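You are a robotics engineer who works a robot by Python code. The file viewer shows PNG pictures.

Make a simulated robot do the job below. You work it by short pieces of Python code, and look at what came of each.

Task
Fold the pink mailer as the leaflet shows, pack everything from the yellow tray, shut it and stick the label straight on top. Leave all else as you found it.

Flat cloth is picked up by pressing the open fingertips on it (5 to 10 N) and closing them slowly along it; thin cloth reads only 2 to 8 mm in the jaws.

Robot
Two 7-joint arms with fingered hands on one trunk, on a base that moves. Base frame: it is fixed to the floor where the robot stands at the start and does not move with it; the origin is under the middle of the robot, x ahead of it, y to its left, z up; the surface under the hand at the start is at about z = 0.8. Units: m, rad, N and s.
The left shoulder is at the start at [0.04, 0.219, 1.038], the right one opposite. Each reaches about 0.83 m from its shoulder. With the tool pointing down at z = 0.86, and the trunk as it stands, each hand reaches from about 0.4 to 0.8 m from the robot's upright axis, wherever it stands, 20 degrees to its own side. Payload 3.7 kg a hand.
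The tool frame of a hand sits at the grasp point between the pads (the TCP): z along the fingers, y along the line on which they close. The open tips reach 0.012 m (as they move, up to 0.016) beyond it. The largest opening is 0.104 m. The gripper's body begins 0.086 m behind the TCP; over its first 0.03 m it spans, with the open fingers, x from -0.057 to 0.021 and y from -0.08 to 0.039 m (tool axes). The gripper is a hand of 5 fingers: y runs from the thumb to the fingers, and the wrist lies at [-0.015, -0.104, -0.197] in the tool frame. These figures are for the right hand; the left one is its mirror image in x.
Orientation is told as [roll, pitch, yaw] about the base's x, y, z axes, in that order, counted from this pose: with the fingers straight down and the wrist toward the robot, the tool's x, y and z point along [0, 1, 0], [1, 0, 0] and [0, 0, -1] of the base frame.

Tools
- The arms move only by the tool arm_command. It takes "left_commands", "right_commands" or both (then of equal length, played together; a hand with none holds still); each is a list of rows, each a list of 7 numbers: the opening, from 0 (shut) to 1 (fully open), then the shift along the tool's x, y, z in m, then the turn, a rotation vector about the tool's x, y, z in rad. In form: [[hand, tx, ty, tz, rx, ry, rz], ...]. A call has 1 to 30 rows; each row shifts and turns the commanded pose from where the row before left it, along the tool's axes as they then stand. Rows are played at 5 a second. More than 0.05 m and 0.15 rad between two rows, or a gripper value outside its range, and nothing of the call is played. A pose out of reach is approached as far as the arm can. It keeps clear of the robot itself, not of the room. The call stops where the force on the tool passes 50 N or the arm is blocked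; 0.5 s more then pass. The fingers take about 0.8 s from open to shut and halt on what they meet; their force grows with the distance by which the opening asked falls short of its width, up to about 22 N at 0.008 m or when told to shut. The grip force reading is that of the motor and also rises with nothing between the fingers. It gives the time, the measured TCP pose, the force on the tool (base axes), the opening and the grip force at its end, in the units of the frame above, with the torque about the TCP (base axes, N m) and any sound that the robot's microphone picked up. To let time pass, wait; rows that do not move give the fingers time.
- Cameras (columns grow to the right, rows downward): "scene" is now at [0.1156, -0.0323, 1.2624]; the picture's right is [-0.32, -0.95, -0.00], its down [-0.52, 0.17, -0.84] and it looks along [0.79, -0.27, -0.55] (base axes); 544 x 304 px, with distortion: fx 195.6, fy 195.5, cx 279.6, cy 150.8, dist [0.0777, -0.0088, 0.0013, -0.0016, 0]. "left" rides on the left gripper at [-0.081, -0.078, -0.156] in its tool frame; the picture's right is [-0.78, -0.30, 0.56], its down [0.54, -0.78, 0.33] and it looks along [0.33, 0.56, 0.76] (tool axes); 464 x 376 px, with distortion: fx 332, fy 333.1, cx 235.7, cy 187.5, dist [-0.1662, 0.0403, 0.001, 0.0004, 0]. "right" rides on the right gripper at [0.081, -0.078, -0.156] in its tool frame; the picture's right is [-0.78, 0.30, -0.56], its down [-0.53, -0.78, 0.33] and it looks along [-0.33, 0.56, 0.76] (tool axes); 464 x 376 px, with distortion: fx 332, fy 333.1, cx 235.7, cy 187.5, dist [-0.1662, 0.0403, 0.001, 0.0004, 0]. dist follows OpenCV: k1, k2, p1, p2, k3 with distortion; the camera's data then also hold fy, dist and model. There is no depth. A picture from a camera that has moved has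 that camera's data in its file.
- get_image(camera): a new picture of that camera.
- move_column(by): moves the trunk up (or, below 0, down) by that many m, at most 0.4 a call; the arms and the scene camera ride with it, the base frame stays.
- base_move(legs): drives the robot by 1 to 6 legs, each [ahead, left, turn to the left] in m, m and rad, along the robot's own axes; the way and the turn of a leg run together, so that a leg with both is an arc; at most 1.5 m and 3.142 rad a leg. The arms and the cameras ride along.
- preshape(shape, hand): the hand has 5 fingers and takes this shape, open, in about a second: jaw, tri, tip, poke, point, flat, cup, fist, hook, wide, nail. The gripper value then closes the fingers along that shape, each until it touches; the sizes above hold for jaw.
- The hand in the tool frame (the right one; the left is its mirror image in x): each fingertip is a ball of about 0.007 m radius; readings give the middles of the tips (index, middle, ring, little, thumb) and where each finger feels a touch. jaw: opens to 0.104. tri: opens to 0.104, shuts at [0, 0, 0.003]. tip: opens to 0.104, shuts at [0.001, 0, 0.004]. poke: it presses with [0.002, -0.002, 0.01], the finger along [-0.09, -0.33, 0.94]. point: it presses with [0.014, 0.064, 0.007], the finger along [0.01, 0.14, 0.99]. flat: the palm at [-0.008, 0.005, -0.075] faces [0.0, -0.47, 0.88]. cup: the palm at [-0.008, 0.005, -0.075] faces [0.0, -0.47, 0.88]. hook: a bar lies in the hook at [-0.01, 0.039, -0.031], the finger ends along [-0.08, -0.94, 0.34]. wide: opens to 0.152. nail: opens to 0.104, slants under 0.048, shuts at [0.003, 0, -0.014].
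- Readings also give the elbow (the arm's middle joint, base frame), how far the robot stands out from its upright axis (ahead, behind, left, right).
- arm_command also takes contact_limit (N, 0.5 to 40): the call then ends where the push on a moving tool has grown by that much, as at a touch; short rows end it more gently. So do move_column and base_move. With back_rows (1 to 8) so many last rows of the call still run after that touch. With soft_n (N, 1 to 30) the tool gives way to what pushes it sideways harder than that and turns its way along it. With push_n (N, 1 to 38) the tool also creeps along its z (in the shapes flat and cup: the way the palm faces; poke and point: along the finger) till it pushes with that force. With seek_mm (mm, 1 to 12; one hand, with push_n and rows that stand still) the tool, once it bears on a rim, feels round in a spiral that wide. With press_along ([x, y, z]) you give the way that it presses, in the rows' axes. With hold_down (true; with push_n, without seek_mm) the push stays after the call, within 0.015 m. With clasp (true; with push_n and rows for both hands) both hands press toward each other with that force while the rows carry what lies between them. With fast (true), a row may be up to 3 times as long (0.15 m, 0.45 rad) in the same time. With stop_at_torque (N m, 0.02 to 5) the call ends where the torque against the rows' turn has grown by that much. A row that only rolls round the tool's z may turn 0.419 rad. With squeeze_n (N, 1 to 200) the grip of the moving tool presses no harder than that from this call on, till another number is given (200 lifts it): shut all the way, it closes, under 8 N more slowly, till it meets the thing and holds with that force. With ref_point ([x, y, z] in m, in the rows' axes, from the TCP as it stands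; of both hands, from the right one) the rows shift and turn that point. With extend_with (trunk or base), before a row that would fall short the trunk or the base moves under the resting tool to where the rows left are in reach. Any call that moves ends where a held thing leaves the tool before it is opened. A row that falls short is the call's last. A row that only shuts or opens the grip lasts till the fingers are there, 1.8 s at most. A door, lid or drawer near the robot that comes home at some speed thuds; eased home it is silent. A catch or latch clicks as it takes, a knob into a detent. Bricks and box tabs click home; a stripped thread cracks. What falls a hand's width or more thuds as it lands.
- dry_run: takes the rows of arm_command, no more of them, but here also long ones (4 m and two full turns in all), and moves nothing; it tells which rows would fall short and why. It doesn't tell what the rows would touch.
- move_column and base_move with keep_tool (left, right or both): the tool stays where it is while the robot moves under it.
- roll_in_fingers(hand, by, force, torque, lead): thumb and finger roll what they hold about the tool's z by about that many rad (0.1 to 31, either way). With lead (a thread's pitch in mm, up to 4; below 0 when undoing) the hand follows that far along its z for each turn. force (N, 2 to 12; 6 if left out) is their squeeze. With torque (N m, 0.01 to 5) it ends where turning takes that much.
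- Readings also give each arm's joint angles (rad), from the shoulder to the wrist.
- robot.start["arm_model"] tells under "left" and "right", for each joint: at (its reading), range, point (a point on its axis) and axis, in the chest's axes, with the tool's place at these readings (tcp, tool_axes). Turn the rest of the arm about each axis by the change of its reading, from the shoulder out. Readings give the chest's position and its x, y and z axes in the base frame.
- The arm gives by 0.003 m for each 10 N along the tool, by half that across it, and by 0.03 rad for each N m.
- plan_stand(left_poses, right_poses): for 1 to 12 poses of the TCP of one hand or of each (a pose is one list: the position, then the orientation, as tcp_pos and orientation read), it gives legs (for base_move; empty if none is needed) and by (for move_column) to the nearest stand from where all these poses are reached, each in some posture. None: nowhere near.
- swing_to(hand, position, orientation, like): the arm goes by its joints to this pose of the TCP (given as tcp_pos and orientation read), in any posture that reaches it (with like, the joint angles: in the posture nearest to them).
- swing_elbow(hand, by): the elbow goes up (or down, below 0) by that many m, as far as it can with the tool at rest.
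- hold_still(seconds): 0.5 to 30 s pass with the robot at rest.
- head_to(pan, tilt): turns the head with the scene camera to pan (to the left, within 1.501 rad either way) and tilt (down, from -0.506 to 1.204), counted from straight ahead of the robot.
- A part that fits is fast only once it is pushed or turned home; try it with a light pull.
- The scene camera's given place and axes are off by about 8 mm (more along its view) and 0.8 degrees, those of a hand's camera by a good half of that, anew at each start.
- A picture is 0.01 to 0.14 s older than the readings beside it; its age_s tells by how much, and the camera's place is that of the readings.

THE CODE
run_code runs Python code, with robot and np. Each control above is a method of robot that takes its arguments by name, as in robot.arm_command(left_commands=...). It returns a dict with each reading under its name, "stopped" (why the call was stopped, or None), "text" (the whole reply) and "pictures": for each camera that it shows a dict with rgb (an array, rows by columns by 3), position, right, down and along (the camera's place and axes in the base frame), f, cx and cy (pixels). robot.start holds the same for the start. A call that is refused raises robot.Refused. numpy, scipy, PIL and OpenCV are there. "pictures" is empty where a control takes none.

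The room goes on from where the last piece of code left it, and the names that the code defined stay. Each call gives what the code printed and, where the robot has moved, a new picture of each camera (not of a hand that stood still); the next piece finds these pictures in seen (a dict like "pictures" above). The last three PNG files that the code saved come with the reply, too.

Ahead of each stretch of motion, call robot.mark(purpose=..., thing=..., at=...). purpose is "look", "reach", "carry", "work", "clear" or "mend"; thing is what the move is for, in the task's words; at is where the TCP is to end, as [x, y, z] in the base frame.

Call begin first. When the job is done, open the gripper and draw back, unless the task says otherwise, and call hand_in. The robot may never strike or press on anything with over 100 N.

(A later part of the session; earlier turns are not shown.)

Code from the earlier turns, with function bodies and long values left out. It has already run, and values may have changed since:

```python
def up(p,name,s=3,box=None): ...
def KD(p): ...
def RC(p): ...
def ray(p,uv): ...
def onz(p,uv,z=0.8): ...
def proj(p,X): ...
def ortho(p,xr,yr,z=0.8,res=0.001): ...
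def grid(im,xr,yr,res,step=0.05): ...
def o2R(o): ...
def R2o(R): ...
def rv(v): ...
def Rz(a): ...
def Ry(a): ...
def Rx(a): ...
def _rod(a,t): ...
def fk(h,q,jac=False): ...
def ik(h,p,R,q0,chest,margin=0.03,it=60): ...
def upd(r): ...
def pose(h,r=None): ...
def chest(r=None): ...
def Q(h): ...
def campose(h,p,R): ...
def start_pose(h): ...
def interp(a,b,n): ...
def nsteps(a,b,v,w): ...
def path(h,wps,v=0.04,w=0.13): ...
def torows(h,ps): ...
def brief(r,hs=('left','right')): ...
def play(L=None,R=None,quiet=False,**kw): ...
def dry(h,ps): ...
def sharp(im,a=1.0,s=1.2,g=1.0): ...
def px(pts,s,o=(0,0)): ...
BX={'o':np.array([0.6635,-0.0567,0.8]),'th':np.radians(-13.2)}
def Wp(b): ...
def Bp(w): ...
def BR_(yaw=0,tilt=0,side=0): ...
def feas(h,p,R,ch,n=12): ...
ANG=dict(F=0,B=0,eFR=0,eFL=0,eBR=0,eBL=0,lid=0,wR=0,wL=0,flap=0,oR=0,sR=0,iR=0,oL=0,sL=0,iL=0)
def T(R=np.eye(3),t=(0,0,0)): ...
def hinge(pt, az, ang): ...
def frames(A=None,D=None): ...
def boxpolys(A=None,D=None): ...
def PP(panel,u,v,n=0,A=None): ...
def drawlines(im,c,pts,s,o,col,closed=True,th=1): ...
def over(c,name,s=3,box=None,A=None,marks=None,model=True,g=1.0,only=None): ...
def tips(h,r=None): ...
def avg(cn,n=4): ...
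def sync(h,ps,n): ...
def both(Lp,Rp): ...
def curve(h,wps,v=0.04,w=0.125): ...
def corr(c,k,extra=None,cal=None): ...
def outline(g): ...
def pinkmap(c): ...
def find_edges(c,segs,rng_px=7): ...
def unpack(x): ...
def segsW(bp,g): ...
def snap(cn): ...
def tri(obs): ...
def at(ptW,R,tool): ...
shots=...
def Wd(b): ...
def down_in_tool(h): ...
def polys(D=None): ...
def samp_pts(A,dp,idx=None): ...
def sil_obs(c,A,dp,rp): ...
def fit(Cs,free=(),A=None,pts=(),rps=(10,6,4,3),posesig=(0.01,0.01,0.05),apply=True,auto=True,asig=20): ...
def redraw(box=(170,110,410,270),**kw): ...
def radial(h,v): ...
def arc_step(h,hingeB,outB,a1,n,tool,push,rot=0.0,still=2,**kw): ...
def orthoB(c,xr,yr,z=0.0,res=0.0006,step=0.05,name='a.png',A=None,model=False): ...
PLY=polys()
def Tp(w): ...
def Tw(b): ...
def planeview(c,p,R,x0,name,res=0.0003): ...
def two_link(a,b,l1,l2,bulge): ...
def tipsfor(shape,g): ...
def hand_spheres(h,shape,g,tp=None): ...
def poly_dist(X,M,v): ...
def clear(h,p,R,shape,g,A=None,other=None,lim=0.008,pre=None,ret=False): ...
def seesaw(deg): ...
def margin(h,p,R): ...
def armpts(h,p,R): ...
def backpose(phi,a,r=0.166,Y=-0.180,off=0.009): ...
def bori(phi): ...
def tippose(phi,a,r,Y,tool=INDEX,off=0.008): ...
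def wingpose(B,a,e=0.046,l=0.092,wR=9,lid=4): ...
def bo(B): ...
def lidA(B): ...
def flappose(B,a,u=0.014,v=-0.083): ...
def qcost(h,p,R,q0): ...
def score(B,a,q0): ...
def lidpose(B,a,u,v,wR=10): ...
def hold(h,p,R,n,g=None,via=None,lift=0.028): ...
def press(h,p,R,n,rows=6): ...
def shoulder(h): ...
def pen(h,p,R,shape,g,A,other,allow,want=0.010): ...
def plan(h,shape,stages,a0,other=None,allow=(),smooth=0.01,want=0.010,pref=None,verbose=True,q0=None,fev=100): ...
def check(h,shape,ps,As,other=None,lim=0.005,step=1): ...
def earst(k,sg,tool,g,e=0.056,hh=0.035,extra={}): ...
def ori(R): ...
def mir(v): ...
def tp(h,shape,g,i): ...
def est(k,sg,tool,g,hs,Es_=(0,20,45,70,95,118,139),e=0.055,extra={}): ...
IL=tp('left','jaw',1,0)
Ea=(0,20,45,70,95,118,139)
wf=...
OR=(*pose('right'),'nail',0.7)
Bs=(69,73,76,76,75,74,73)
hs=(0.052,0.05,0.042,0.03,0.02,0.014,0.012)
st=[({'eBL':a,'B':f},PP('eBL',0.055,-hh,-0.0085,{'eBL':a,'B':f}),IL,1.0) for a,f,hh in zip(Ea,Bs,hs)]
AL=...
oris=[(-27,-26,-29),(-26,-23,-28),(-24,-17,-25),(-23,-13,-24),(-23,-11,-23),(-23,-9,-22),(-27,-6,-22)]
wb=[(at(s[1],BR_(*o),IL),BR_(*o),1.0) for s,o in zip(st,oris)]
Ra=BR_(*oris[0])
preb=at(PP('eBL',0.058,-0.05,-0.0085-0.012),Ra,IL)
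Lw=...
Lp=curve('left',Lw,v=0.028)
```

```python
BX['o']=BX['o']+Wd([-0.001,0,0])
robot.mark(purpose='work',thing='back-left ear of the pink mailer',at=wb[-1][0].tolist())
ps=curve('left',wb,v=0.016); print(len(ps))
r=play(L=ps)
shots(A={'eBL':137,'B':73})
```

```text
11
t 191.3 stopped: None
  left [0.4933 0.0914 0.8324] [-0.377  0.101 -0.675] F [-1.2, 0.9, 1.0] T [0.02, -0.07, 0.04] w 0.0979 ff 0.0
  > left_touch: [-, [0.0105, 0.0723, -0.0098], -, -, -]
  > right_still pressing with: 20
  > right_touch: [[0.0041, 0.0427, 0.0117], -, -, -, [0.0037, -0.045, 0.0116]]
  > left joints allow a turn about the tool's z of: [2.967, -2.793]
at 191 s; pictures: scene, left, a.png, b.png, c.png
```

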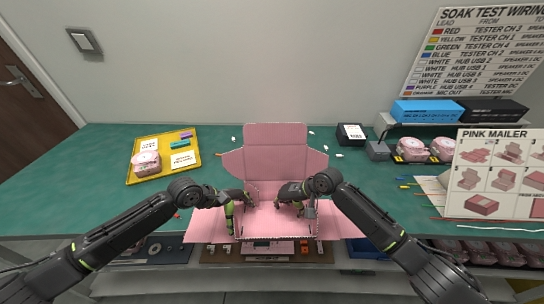

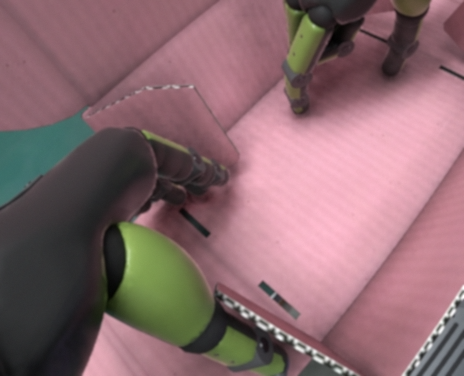

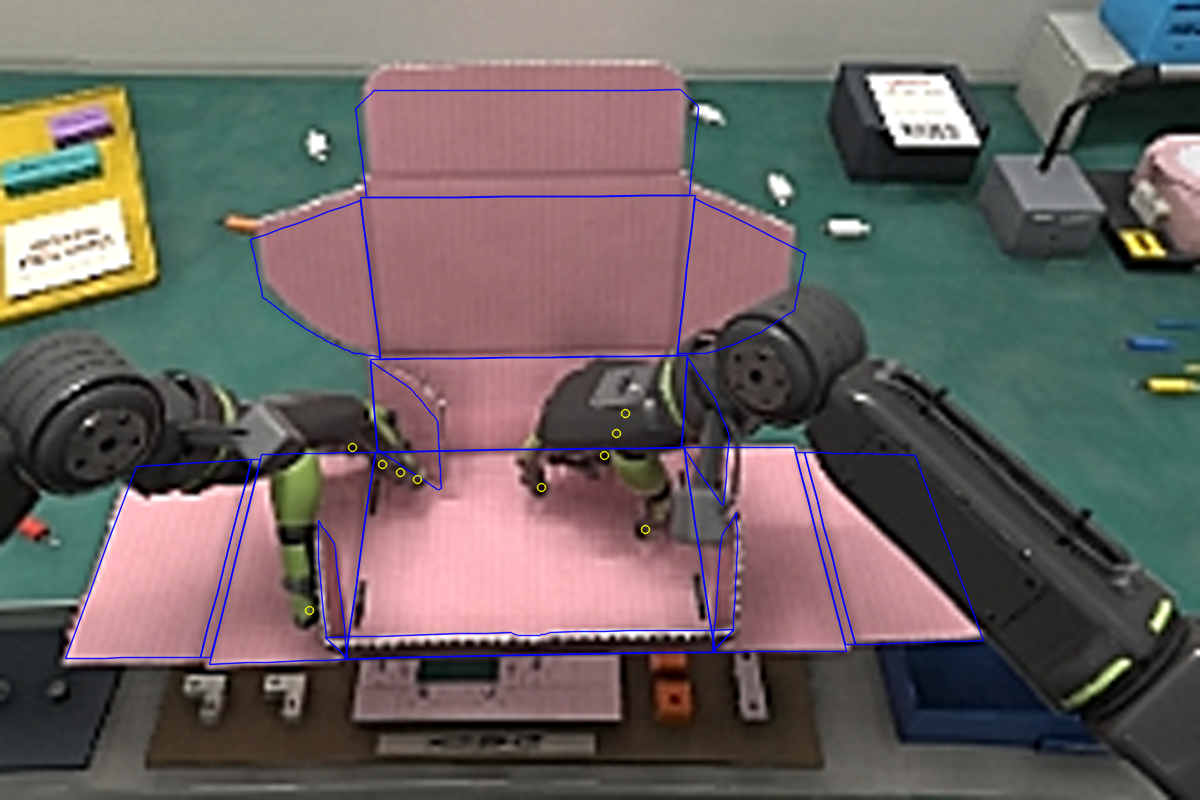

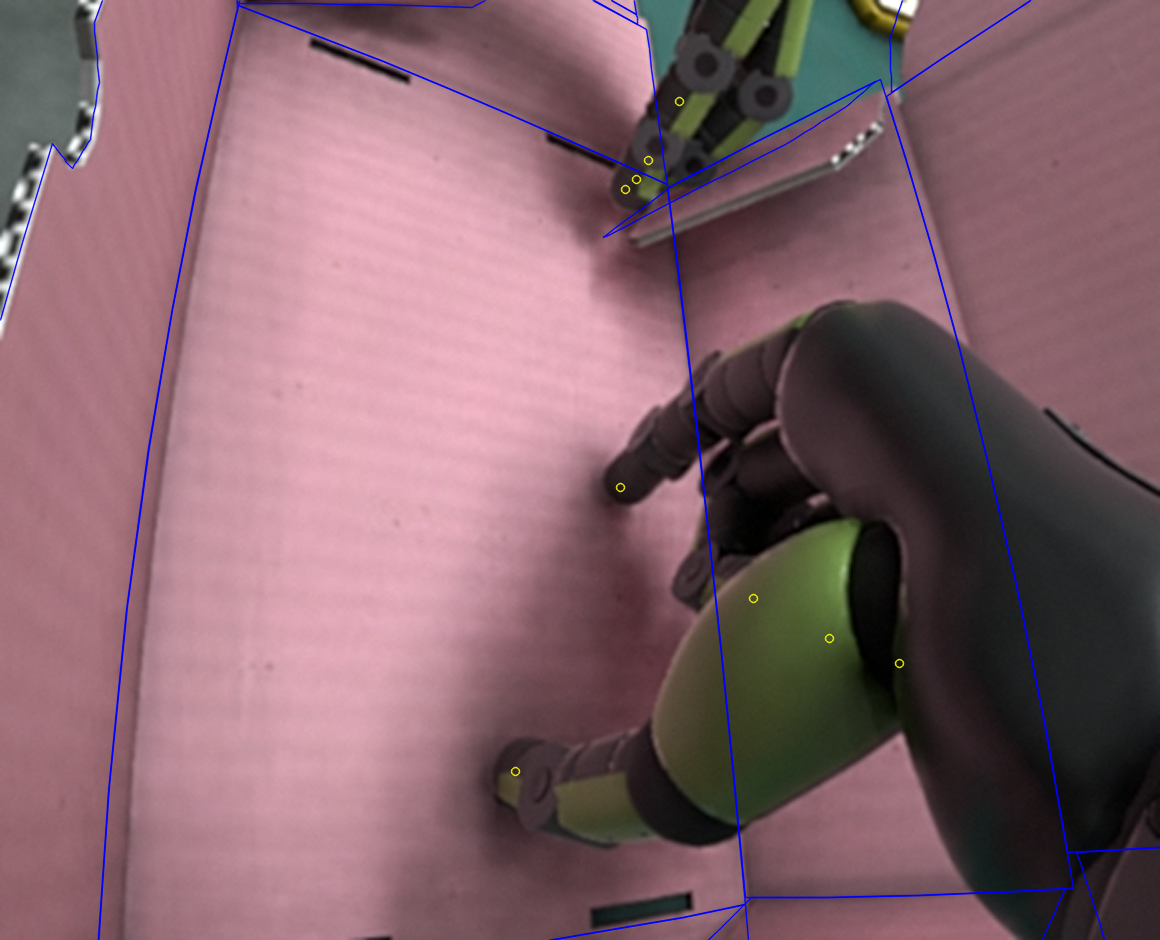

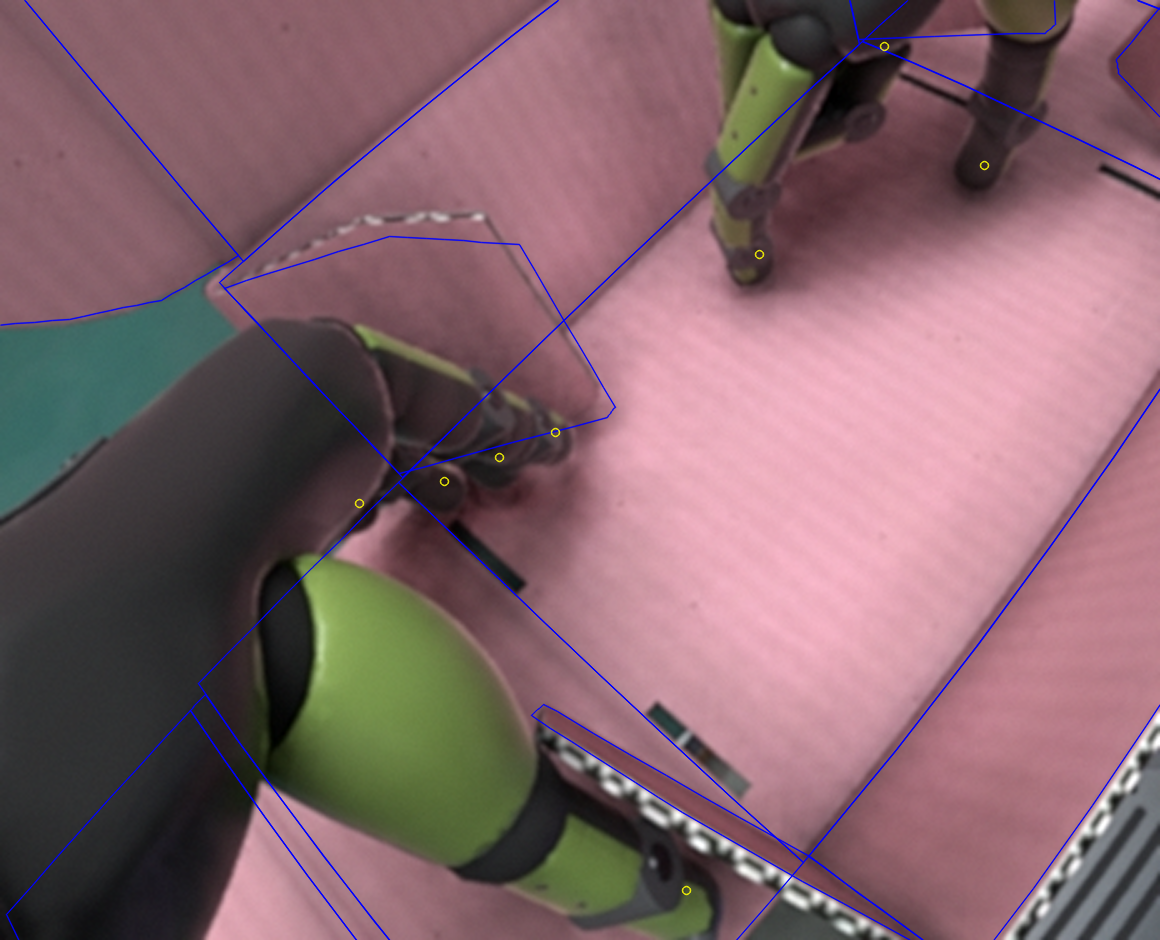

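```python
ANG.update(eBL=77,B=68,F=71)
print('edge in box', [Bp(Tw([0,y,0])).round(4) for y in(-0.3,-0.2,0.2,0.3)])
def rollA(s,o,phi):
    A={'o'+s:o,'s'+s:phi/2,'i'+s:phi/2}
    if o>60:
        e=77+(90-77)*min(1,(o-60)/30)
        A.update({'eF'+s:e,'eB'+s:e})
    return A
G1=0.55; IL5=tp('left','jaw',G1,0)
S1=[(0,0.055),(12,0.055),(25,0.052),(40,0.045),(58,0.032),(75,0.02),(90,0.012)]
st1=[(rollA('L',o,0),PP('iL',u,v,-0.0085,rollA('L',o,0)),IL5,G1) for (o,v),u in zip(S1,(0.035,0.035,0.037,0.04,0.044,0.048,0.052))]
AL=[('index3','iL',-0.003),('index2','iL',-0.001),('middle','iL',-0.001),('ring','iL',-0.001),('little','iL',0.002)]
pref=[(-20,55,0),(-22,55,0),(-28,54,0),(-38,52,0),(-50,48,0),(-62,45,0),(-72,42,0)]
w1=plan('left','jaw',st1,pref[0],other=OR,allow=AL,want=0.010,fev=70,pref=pref,smooth=0.002)
for w in w1: print(Bp(w[0]).round(3),margin('left',w[0],w[1]),Bp(w[0]+w[1]@[0.015,-0.104,-0.197]).round(3))
```

```text
edge in box [array([-0.0461, -0.2999,  0.    ]), array([-0.0439, -0.1999,  0.    ]), array([-0.035,  0.2  ,  0.   ]), array([-0.0328,  0.3   ,  0.    ])]
0 [-20.  29.  26.] ik 0.000 index3/iL- -7, middle3/iL+ -7, middle3/iL- -5, index3/iL+ -5, index2/iL+ -2, ring3/iL+ 0, middle2/iL+ 4
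1 [-19.  23.  39.] ik 0.000 index3/iL- -7, middle3/iL+ -6, middle3/iL- -5, index3/iL+ -5, index2/iL+ -2, ring3/iL+ 0, middle2/iL+ 4
2 [-19.  18.  51.] ik 0.000 index3/iL- -7, middle3/iL+ -7, middle3/iL- -5, index3/iL+ -5, index2/iL+ -2, ring3/iL+ -0, middle2/iL+ 4
3 [-19.  15.  66.] ik 0.000 index3/iL- -7, middle3/iL+ -7, middle3/iL- -5, index3/iL+ -4, index2/iL+ -2, ring3/iL+ -0, middle2/iL+ 4
4 [-20.  10.  83.] ik 0.000 index3/iL- -7, middle3/iL+ -7, middle3/iL- -5, index3/iL+ -4, index2/iL+ -1, ring3/iL+ -1, middle2/iL+ 4
5 [-41. -17.  85.] ik 0.000 index3/iL- -7, middle3/iL+ -7, middle3/iL- -5, index3/iL+ -5, index2/iL+ -2, ring3/iL+ -1, middle2/iL+ 4
6 [-41.  -1.  82.] ik 0.000 index3/iL- -8, middle3/iL+ -7, middle3/iL- -5, index3/iL+ -4, middle2/iL+ -4, ring3/iL- -3, ring3/iL+ -1, index2/iL+ -1, ring2/iL+ 1
[-0.086  0.256 -0.019] 0.43 [-0.279  0.247  0.091]
[-0.088  0.254  0.011] 0.33 [-0.274  0.202  0.121]
[-0.086  0.248  0.042] 0.31 [-0.266  0.158  0.139]
[-0.079  0.232  0.075] 0.39 [-0.254  0.108  0.137]
[-0.067  0.204  0.11 ] 0.53 [-0.236  0.059  0.129]
[-0.046  0.179  0.148] 0.23 [-0.243  0.092  0.209]
[-0.04   0.146  0.15 ] 0.30 [-0.245  0.07   0.195]
at 191 s; pictures: none, as the robot has not moved
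```

```python
def touch(h,shape,g,R,panel,u,v,A,tool,gap=0.0,n0=-0.05):
    """slide along the panel's normal from outside till the hand first touches it"""
    S,rr,nm=hand_spheres(h,shape,g); M=frames(A)[panel]
    for n in np.arange(n0,0,0.0005):
        p=at(PP(panel,u,v,n,A),R,tool); d,sd=poly_dist(Bp(p+S@R.T),M,PLY[panel]); d=d-rr-0.0008
        if d.min()<=gap: return p,n,nm[d.argmin()]
    return p,n,None
def phase1(h,s,sg,g=0.55):
    I=tp(h,'jaw',g,0); out=[]
    for o,u,v,ori_ in [(0,.035,.055,(20,50,0)),(12,.035,.055,(23,50,0)),(25,.037,.053,(30,50,0)),(40,.04,.047,(41,49,0)),(58,.044,.034,(54,47,0)),(75,.048,.02,(65,44,0)),(90,.052,.012,(74,41,0))]:
        A=rollA(s,o,0); R=BR_(-sg*ori_[0],ori_[1],-sg*ori_[2]); p,n,w=touch(h,'jaw',g,R,'i'+s,u,sg*v,A,I); out.append((p,R,g,A,n,w))
    return out
w1=phase1('left','L',1)
for p,R,g,A,n,w in w1: print(A['oL'],Bp(p).round(3),'n %.4f'%n,w,margin('left',p,R),Bp(p+R@[0.015,-0.104,-0.197]).round(3),clear('left',p,R,'jaw',g,A=A,other=OR,lim=0.012))
def phase2(h,s,sg,spec,Yt=0.1164+0.0085):
    out=[]
    for phi,u,ori_,gfix,dY in spec:
        A=rollA(s,90,phi); R=BR_(-sg*ori_[0],ori_[1],-sg*ori_[2]); g=0.55 if gfix is None else gfix
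        for it in range(4):
            I=tp(h,'jaw',g,0); p,n,w=touch(h,'jaw',g,R,'i'+s,u,sg*0.012,A,I,n0=-0.02 if phi>100 else -0.04)
            if gfix is not None: break
            Y=sg*Bp(p+R@tp(h,'jaw',g,4))[1]; g=float(np.clip(g+(Yt+dY-Y)/0.104/abs(Wd([0,1,0])@R[:,1]),0,1))
        out.append((p,R,g,A,n,w))
    return out
spec=[(22,.052,(79,39,0),0.55,0),(45,.052,(83,37,0),0.56,0),(68,.052,(86,33,0),None,0.004),(90,.052,(88,28,0),None,0.002),(112,.052,(89,21,0),None,0.001),(135,.052,(90,13,0),None,0),(157,.052,(90,6,0),None,0),(170,.052,(90,2,0),None,0)]
w2=phase2('left','L',1,spec)
for p,R,g,A,n,w in w2: print(A['sL']*2,Bp(p).round(3),'g %.2f n %.4f'%(g,n),w,margin('left',p,R),'th',Bp(p+R@tp('left','jaw',g,4)).round(3),clear('left',p,R,'jaw',g,A=A,other=OR,lim=0.008))
```

```text
0 [-0.077  0.256 -0.07 ] n -0.0460 ring1 0.75 [-0.276  0.344 -0.023] ring1/iL- -0, ring2/iL- 1, middle1/iL- 3, middle2/iL- 4, little2/iL- 5, little1/iL- 5, index1/iL- 6, ring3/table 7, index2/iL- 7, little3/iL- 8, little3/table 11, middle3/table 11, ring2/table 11
12 [-0.076  0.262 -0.035] n -0.0375 middle1 0.76 [-0.271  0.361  0.012] middle1/iL- -0, middle2/iL- 1, ring1/iL- 1, index1/iL- 1, ring2/iL- 2, index2/iL- 2, ring3/table 3, middle3/table 7, little3/table 9, little2/iL- 11, ring2/table 12
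25 [-0.072  0.263 -0.   ] n -0.0330 index1 0.55 [-0.253  0.385  0.047] index1/iL- -0, index2/iL- 1, middle1/iL- 3, middle2/iL- 4, ring1/iL- 10, ring2/iL- 11
40 [-0.063  0.254  0.04 ] n -0.0260 index1 0.74 [-0.217  0.408  0.091] index1/iL- -0, index2/iL- 1, middle1/iL- 7, middle2/iL- 8, index3/iL- 9
58 [-0.045  0.224  0.084] n -0.0135 index1 0.73 [-0.159  0.407  0.142] index1/iL- -0, index2/iL- 0, index3/iL- 1, middle1/iL- 8, middle2/iL- 9
75 [-0.026  0.188  0.11 ] n -0.0080 index2 0.76 [-0.102  0.386  0.179] index2/iL- -0, index3/iL- 0, middle3/iL- 7, index1/iL- 7, middle2/iL- 9
90 [-0.014  0.154  0.122] n -0.0075 index3 0.77 [-0.057  0.357  0.203] index3/iL- -0, index2/iL- 3, middle3/iL- 4, middle2/iL- 10, ring3/iL- 10
22.0 [-0.012  0.133  0.122] g 0.55 n -0.0075 index3 0.82 th [-0.017  0.159  0.097] index3/iL- -0, middle3/iL- 2
45.0 [-0.01   0.114  0.114] g 0.56 n -0.0075 index3 0.86 th [-0.013  0.142  0.089] index3/iL- -0, middle3/iL- 0, ring3/iL- 6
68.0 [-0.008  0.1    0.1  ] g 0.55 n -0.0080 middle3 0.86 th [-0.01   0.129  0.078] middle3/iL- -0, index3/iL- 0, thumb3/oL- 4, ring3/iL- 5, thumb3/sL- 6
90.0 [-0.007  0.094  0.083] g 0.58 n -0.0085 middle3 0.91 th [-0.008  0.127  0.063] middle3/iL- -0, index3/iL- 1, thumb3/oL- 2, ring3/iL- 4
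112.0 [-0.007  0.093  0.067] g 0.53 n -0.0085 middle3 0.95 th [-0.007  0.126  0.052] middle3/iL- -0, index3/iL- 1, thumb3/oL- 1, ring3/iL- 4, thumb3/eFL- 8
135.0 [-0.006  0.097  0.053] g 0.42 n -0.0080 middle3 0.97 th [-0.006  0.125  0.044] middle3/iL- -0, thumb3/oL- 0, index3/iL- 0, ring3/iL- 3, thumb2/oL- 5, thumb3/eFL- 6
157.0 [-0.006  0.103  0.042] g 0.27 n -0.0080 middle3 0.93 th [-0.006  0.125  0.037] middle3/iL- -0, index3/iL- 0, thumb3/oL- 0, ring3/iL- 2, thumb2/oL- 3, thumb3/eFL- 5, little3/iL- 7
170.0 [-0.006  0.109  0.038] g 0.16 n -0.0075 middle3 0.90 th [-0.006  0.125  0.035] middle3/iL- -0, index3/iL- -0, thumb3/oL- 0, ring3/iL- 1, thumb2/oL- 3, little3/iL- 4, thumb3/eFL- 4
at 191 s; pictures: none, as the robot has not moved
```

```python
def phase1(h,s,sg):
    out=[]
    for o,u,v,ori_,g in [(0,.035,.054,(18,68,0),1),(12,.035,.054,(22,66,0),1),(25,.037,.053,(30,62,0),1),(40,.04,.05,(42,56,0),.9),(58,.044,.038,(55,50,0),.75),(75,.048,.023,(66,45,0),.62),(90,.052,.012,(74,41,0),.56)]:
        I=tp(h,'jaw',g,0);A=rollA(s,o,0); R=BR_(-sg*ori_[0],ori_[1],-sg*ori_[2]); p,n,w=touch(h,'jaw',g,R,'i'+s,u,sg*v,A,I); out.append((p,R,g,A,n,w))
    return out
w1=phase1('left','L',1)
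for p,R,g,A,n,w in w1: print(A['oL'],Bp(p).round(3),'n %.4f'%n,w,margin('left',p,R),'wr',Bp(p+R@[0.015,-0.104,-0.197]).round(3),'th',Bp(p+R@tp('left','jaw',g,4)).round(3),clear('left',p,R,'jaw',g,A=A,other=OR,lim=0.012))
p0,R0_,_,_,_,_=w1[0]
Lw=[wb[5],wb[4],wb[3],(Wp([-0.04,0.205,0.06]),BR_(-22,8,-16),1.0),(Wp([-0.115,0.25,0.02]),BR_(-20,42,-6),1.0),(p0+Wd([-0.04,0.005,0.012]),BR_(-18,63,0),1.0),(p0+Wd([-0.028,0,-0.012]),R0_,1.0),(p0+Wd([0,0,-0.012]),R0_,1.0)]
Lp=curve('left',Lw,v=0.03); print(len(Lp))
for i,q in enumerate(Lp):
    s=clear('left',q[0],q[1],'jaw',1.0,other=OR,lim=0.009)
    if s: print(i,s)
dry('left',Lp+[w[:3] for w in w1+w2])
```

```text
0 [-0.076  0.255 -0.068] n -0.0155 little3 0.69 wr [-0.282  0.338 -0.091] th [-0.095  0.261 -0.124] little3/iL- -0, little2/iL+ 4, ring2/iL- 4, little3/iL+ 5, ring3/iL- 5, middle2/iL- 6, ring3/table 6, index2/iL- 6, little2/iL- 7, middle3/iL- 7, middle3/table 7, index3/iL- 7
12 [-0.077  0.256 -0.034] n -0.0085 index2 0.76 wr [-0.277  0.353 -0.049] th [-0.097  0.264 -0.09 ] index2/iL- -0, index3/iL- 1, middle2/iL- 3, little3/iL- 3, middle3/iL- 4, ring2/iL- 5, ring3/iL- 5, little2/iL- 6, ring1/iL- 11, middle1/iL- 11
25 [-0.077  0.255 -0.003] n -0.0075 index3 0.82 wr [-0.262  0.38  -0.002] th [-0.099  0.268 -0.057] index3/iL- -0, index2/iL- -0, middle2/iL- 6, middle3/iL- 6, middle1/iL- 10, ring3/iL- 10, ring2/iL- 11, little3/iL- 12
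40 [-0.07   0.249  0.034] n -0.0100 index2 0.76 wr [-0.225  0.408  0.058] th [-0.092  0.268 -0.013] index2/iL- -0, index3/iL- 1, index1/iL- 7, middle1/iL- 8, middle2/iL- 9, middle3/iL- 10
58 [-0.052  0.225  0.077] n -0.0090 index2 0.78 wr [-0.164  0.412  0.124] th [-0.068  0.248  0.039] index2/iL- -0, index3/iL- 1, index1/iL- 4, middle3/iL- 9, middle2/iL- 10, middle1/iL- 12
75 [-0.03   0.189  0.107] n -0.0075 index3 0.79 wr [-0.103  0.39   0.173] th [-0.041  0.214  0.077] index3/iL- -0, index2/iL- 1, middle3/iL- 6, index1/iL- 9, middle2/iL- 9
90 [-0.014  0.154  0.122] n -0.0075 index3 0.76 wr [-0.057  0.358  0.202] th [-0.022  0.179  0.096] index3/iL- -0, index2/iL- 3, middle3/iL- 4, middle2/iL- 10, ring3/iL- 10
16
0 middle2/eBL- -9, middle2/eBL+ -8, middle1/eBL- -6, middle3/eBL+ -5, index1/eBL+ 1, ring3/eBL- 1, index2/eBL+ 4, ring2/eBL- 6
1 index3/eBL- -4, index2/eBL- 0, index1/eBL- 6
13 ring3/iL- 5, middle3/iL- 6
15 ring3/table 6, middle3/table 7, little2/iL- 8, little3/iL- 8
left every row is in reach
left fingertips at the last pose, as now bent (base frame): [[0.475, 0.037, 0.838], [0.491, 0.03, 0.838], [0.507, 0.025, 0.842], [0.523, 0.026, 0.86], [0.505, 0.148, 0.836]]
at 191 s; pictures: scene
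```

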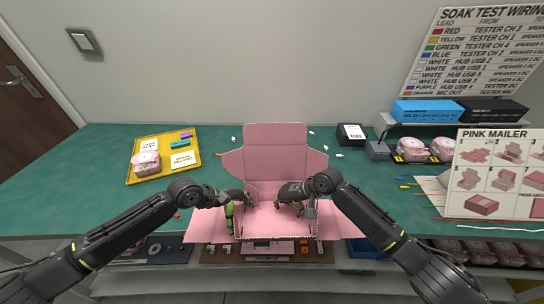

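```python
def phase1(h,s,sg):
    out=[]
    for o,u,v,ori_,g in [(0,.033,.056,(15,67,0),1),(12,.034,.055,(21,66,0),1),(25,.037,.053,(30,62,0),1),(40,.04,.05,(42,56,0),.9),(58,.044,.038,(55,50,0),.75),(75,.048,.023,(66,45,0),.62),(90,.052,.012,(74,41,0),.56)]:
        I=tp(h,'jaw',g,0);A=rollA(s,o,0); R=BR_(-sg*ori_[0],ori_[1],-sg*ori_[2]); p,n,w=touch(h,'jaw',g,R,'i'+s,u,sg*v,A,I); out.append((p,R,g,A,n,w))
    return out
w1=phase1('left','L',1); p0,R0_=w1[0][:2]
Lw=[wb[5],wb[4],wb[3],(Wp([-0.04,0.205,0.06]),BR_(-22,8,-16),1.0),(Wp([-0.115,0.25,0.02]),BR_(-19,42,-6),1.0),(p0+Wd([-0.046,0.005,0.012]),BR_(-16,62,0),1.0),(p0+Wd([-0.03,0,-0.012]),R0_,1.0),(p0+Wd([-0.001,0,-0.010]),R0_,1.0)]
Lp=curve('left',Lw,v=0.028)
bad=[(i,clear('left',q[0],q[1],'jaw',1.0,other=OR,lim=0.006)) for i,q in enumerate(Lp)]; print([b for b in bad if b[1]])
robot.mark(purpose='reach',thing='left side wall of the pink mailer',at=Lw[-1][0].tolist())
r=play(L=Lp)
shots()
```

```text
[(0, 'middle2/eBL- -8, middle2/eBL+ -8, middle1/eBL- -7, middle3/eBL+ -4, ring3/eBL- 0, index1/eBL+ 2, ring2/eBL- 5, index2/eBL+ 5'), (1, 'index3/eBL- -6, index2/eBL- -3, index1/eBL- 3')]
t 195.2 stopped: None
  left [0.4514 0.2438 0.721 ] [-0.003 -1.172 -0.477] F [0.2, 0.4, 0.6] T [-0.03, 0.03, 0.03] w 0.0974 ff 0.1
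  > right_still pressing with: 20
  > right_touch: [[0.0028, 0.0439, 0.0123], -, -, -, [0.0033, -0.0444, 0.0109]]
  > left joints allow a turn about the tool's z of: [3.142, -1.047]
at 196 s; pictures: scene, left, a.png, b.png, c.png
```

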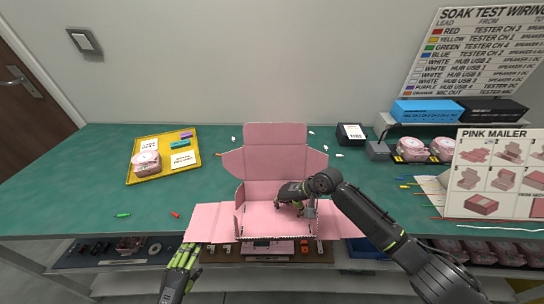

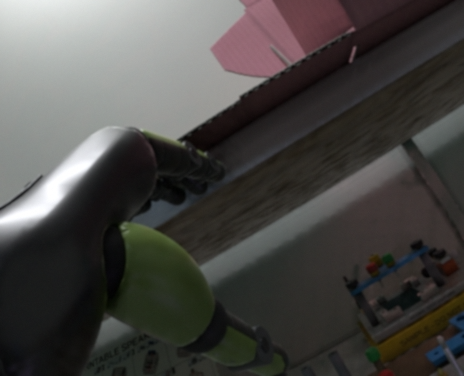

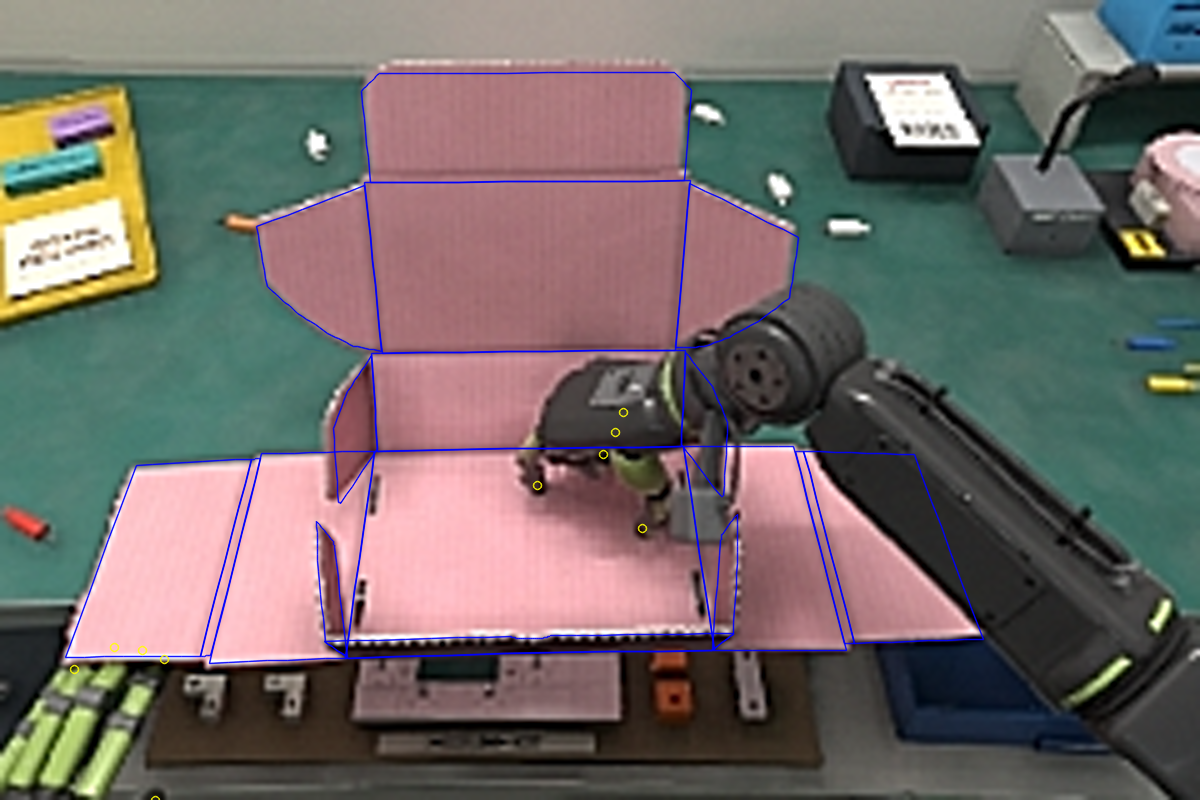

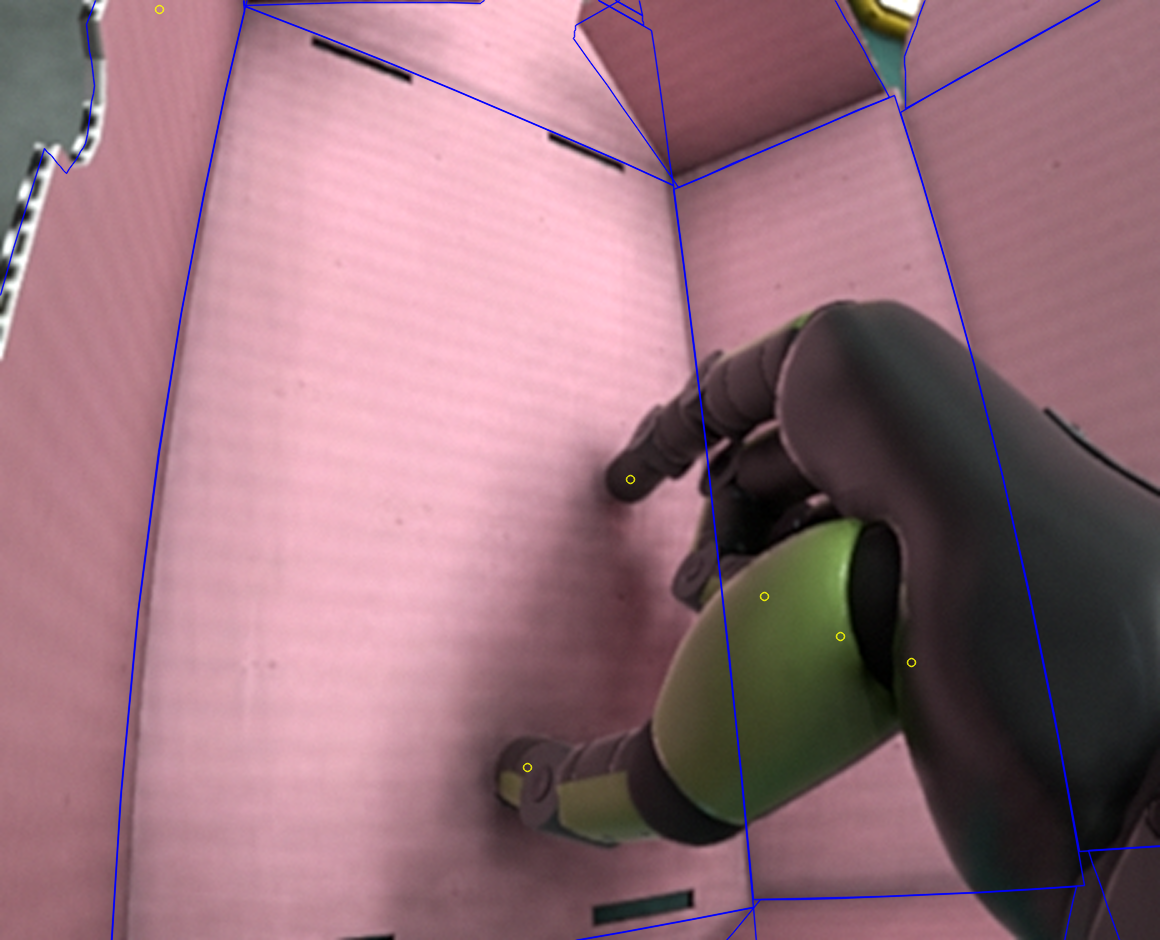

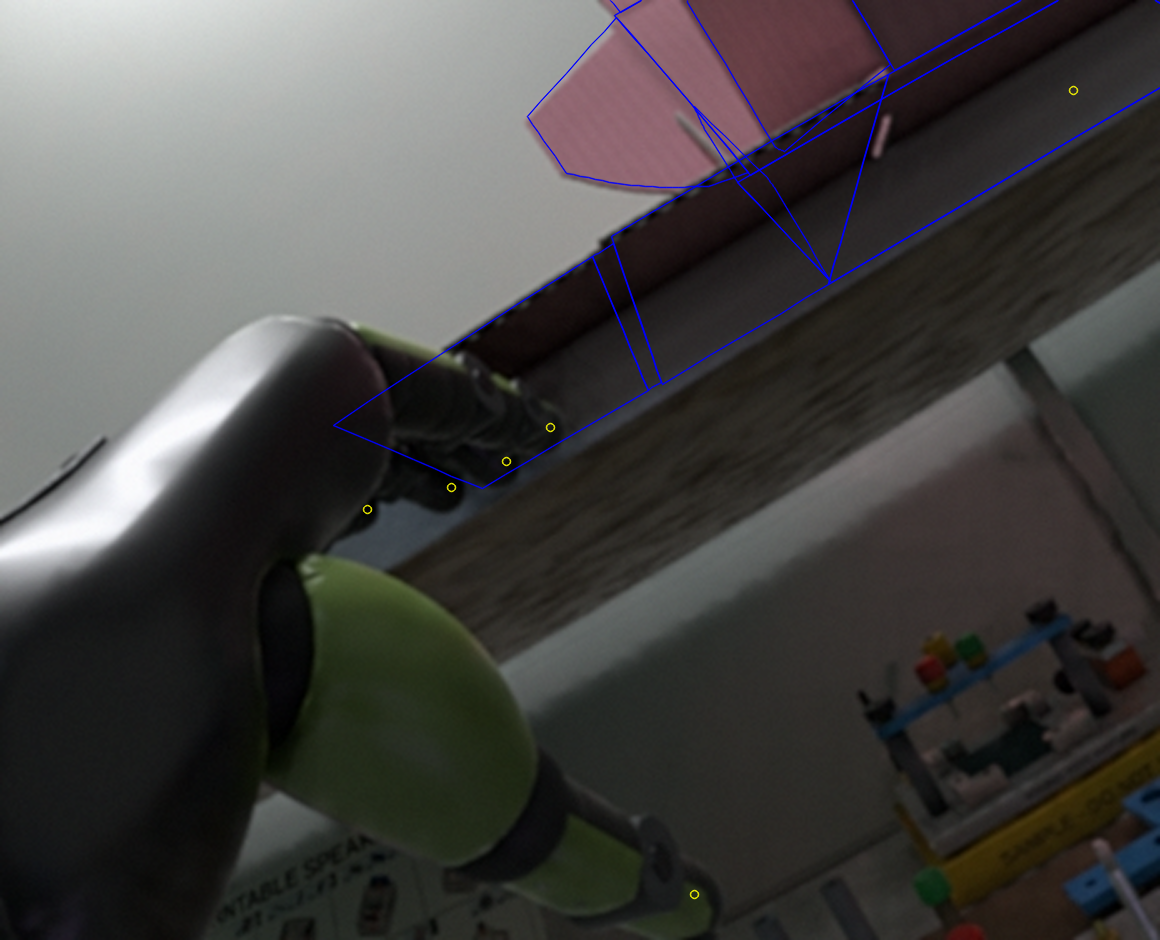

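```python
ANG.update(eBL=72,B=66.5,F=72)
robot.mark(purpose='work',thing='left side wall of the pink mailer',at=w1[-1][0].tolist())
ps=curve('left',[w[:3] for w in w1],v=0.018); print(len(ps))
r=play(L=ps)
shots(A=rollA('L',90,0))
```

```text
15
t 200.2 stopped: None
  left [0.4961 0.1364 0.9235] [-0.001 -0.713 -1.5  ] F [0.5, 1.2, -0.6] T [-0.01, -0.01, 0.01] w 0.0584 ff 0.1
  > left_touch: [[-0.0104, 0.0407, 0.0116], -, -, -, -]
  > right_still pressing with: 20
  > right_touch: [[0.0028, 0.0442, 0.0118], -, -, -, [0.0047, -0.0455, 0.0111]]
  > left joints allow a turn about the tool's z of: [6.283, -0.698]
at 200 s; pictures: scene, left, a.png, b.png, c.png
```

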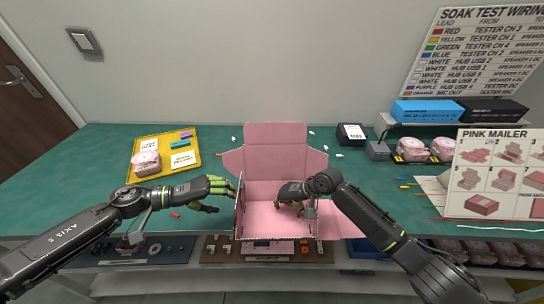

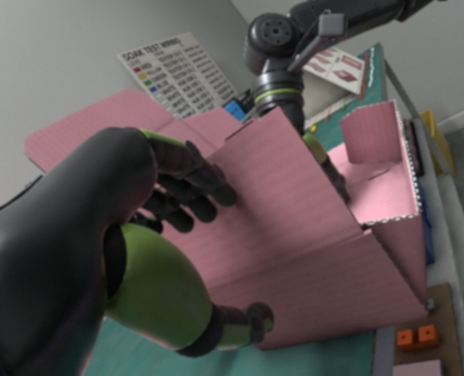

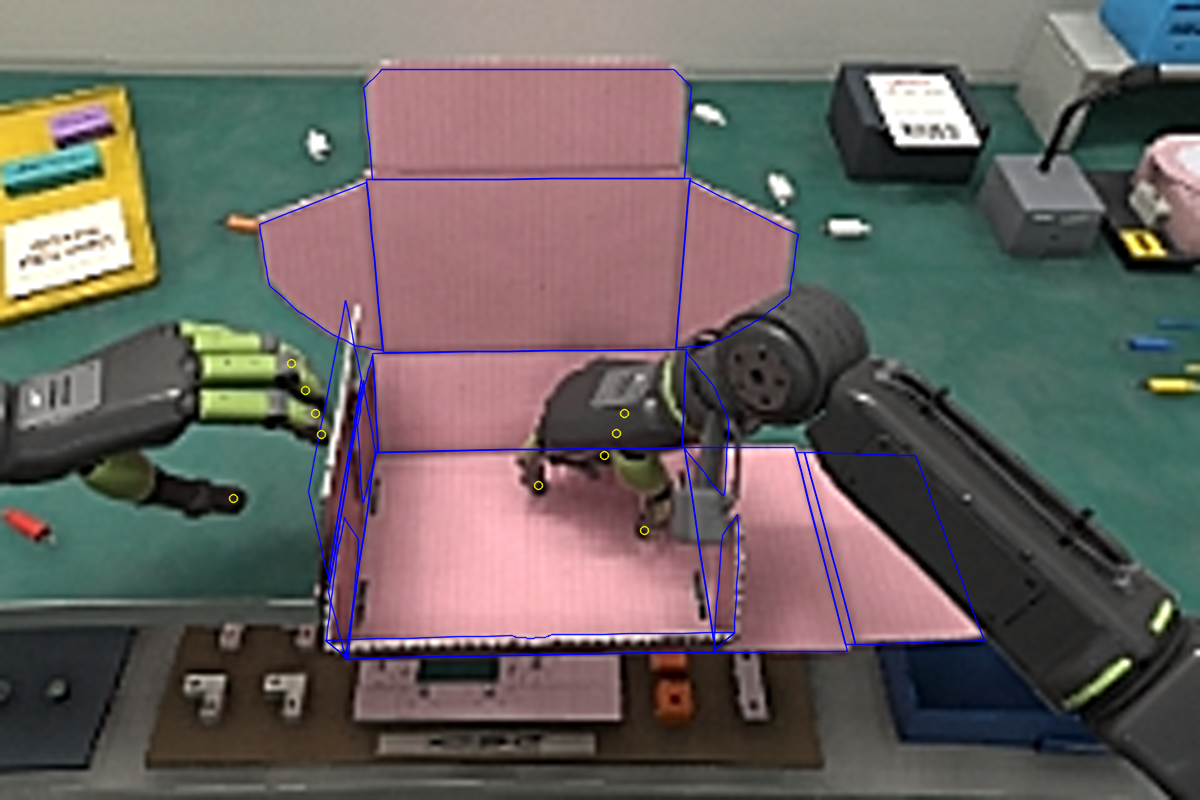

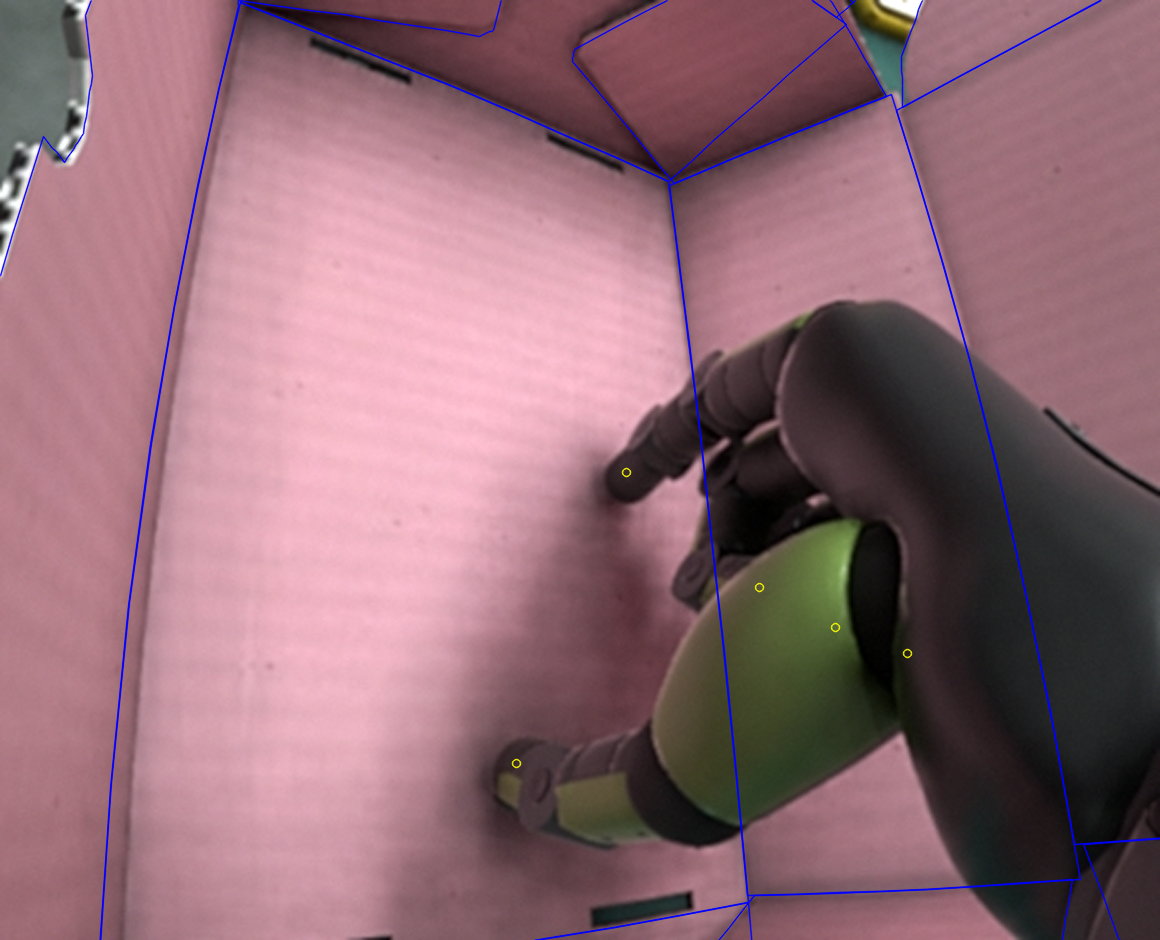

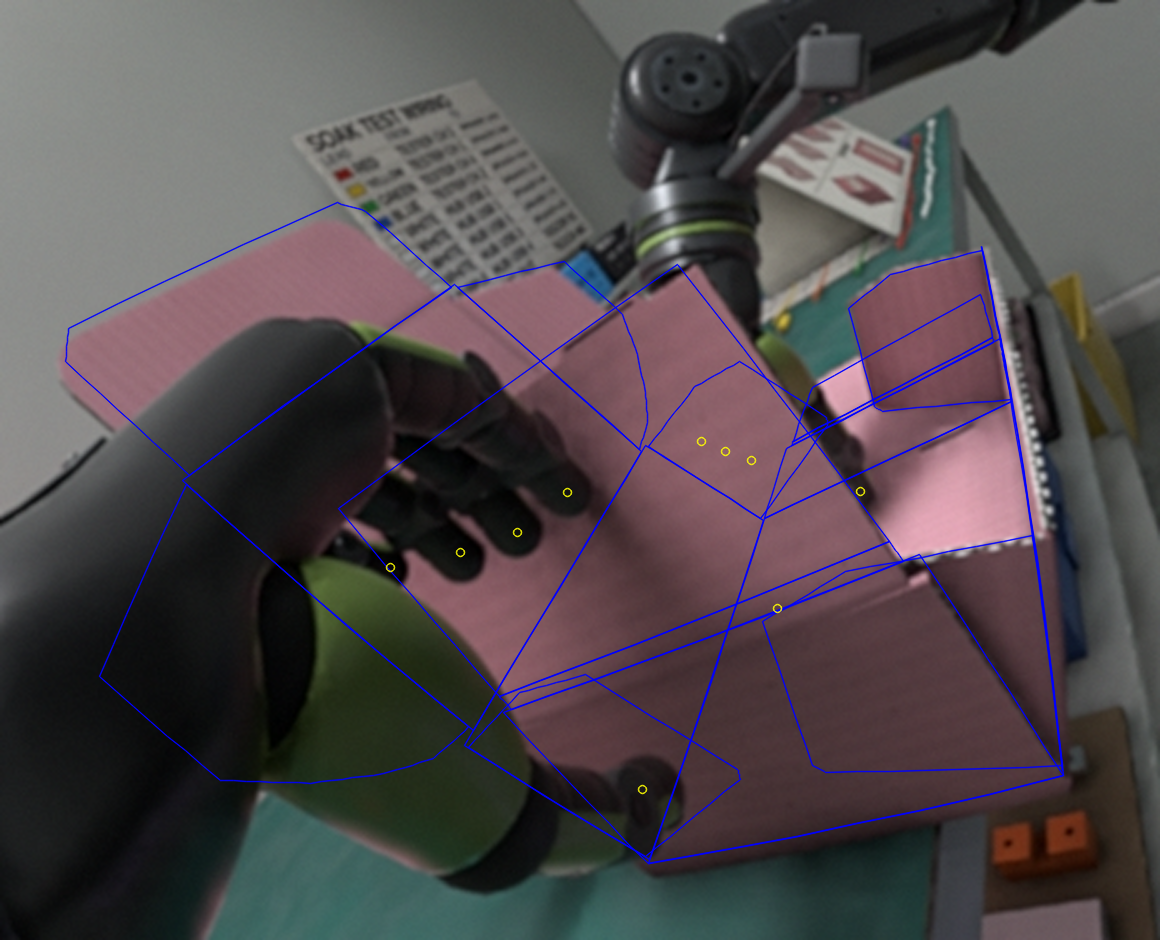

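```python
robot.mark(purpose='work',thing='left inner wall of the pink mailer',at=w2[3][0].tolist())
ps=curve('left',[w[:3] for w in w2[:4]],v=0.013); print(len(ps))
r=play(L=ps)
shots(A=rollA('L',90,90))
```

```text
7
  off left [ 0.0005 -0.0007  0.0046] 0.016
t 202.1 stopped: None
  left [0.4908 0.0746 0.8897] [ 0.001 -0.504 -1.754] F [1.1, 3.7, 8.7] T [-0.41, -0.01, -0.02] w 0.0611 ff 0.0
  > left_touch: [[-0.0073, 0.0377, 0.0111], [0.009, 0.0367, 0.0101], -, -, -]
  > right_still pressing with: 20
  > right_touch: [[0.003, 0.0444, 0.0119], -, -, -, [0.0043, -0.0463, 0.0114]]
  > left joints allow a turn about the tool's z of: [6.283, -0.524]
at 202 s; pictures: scene, left, a.png, b.png, c.png
```

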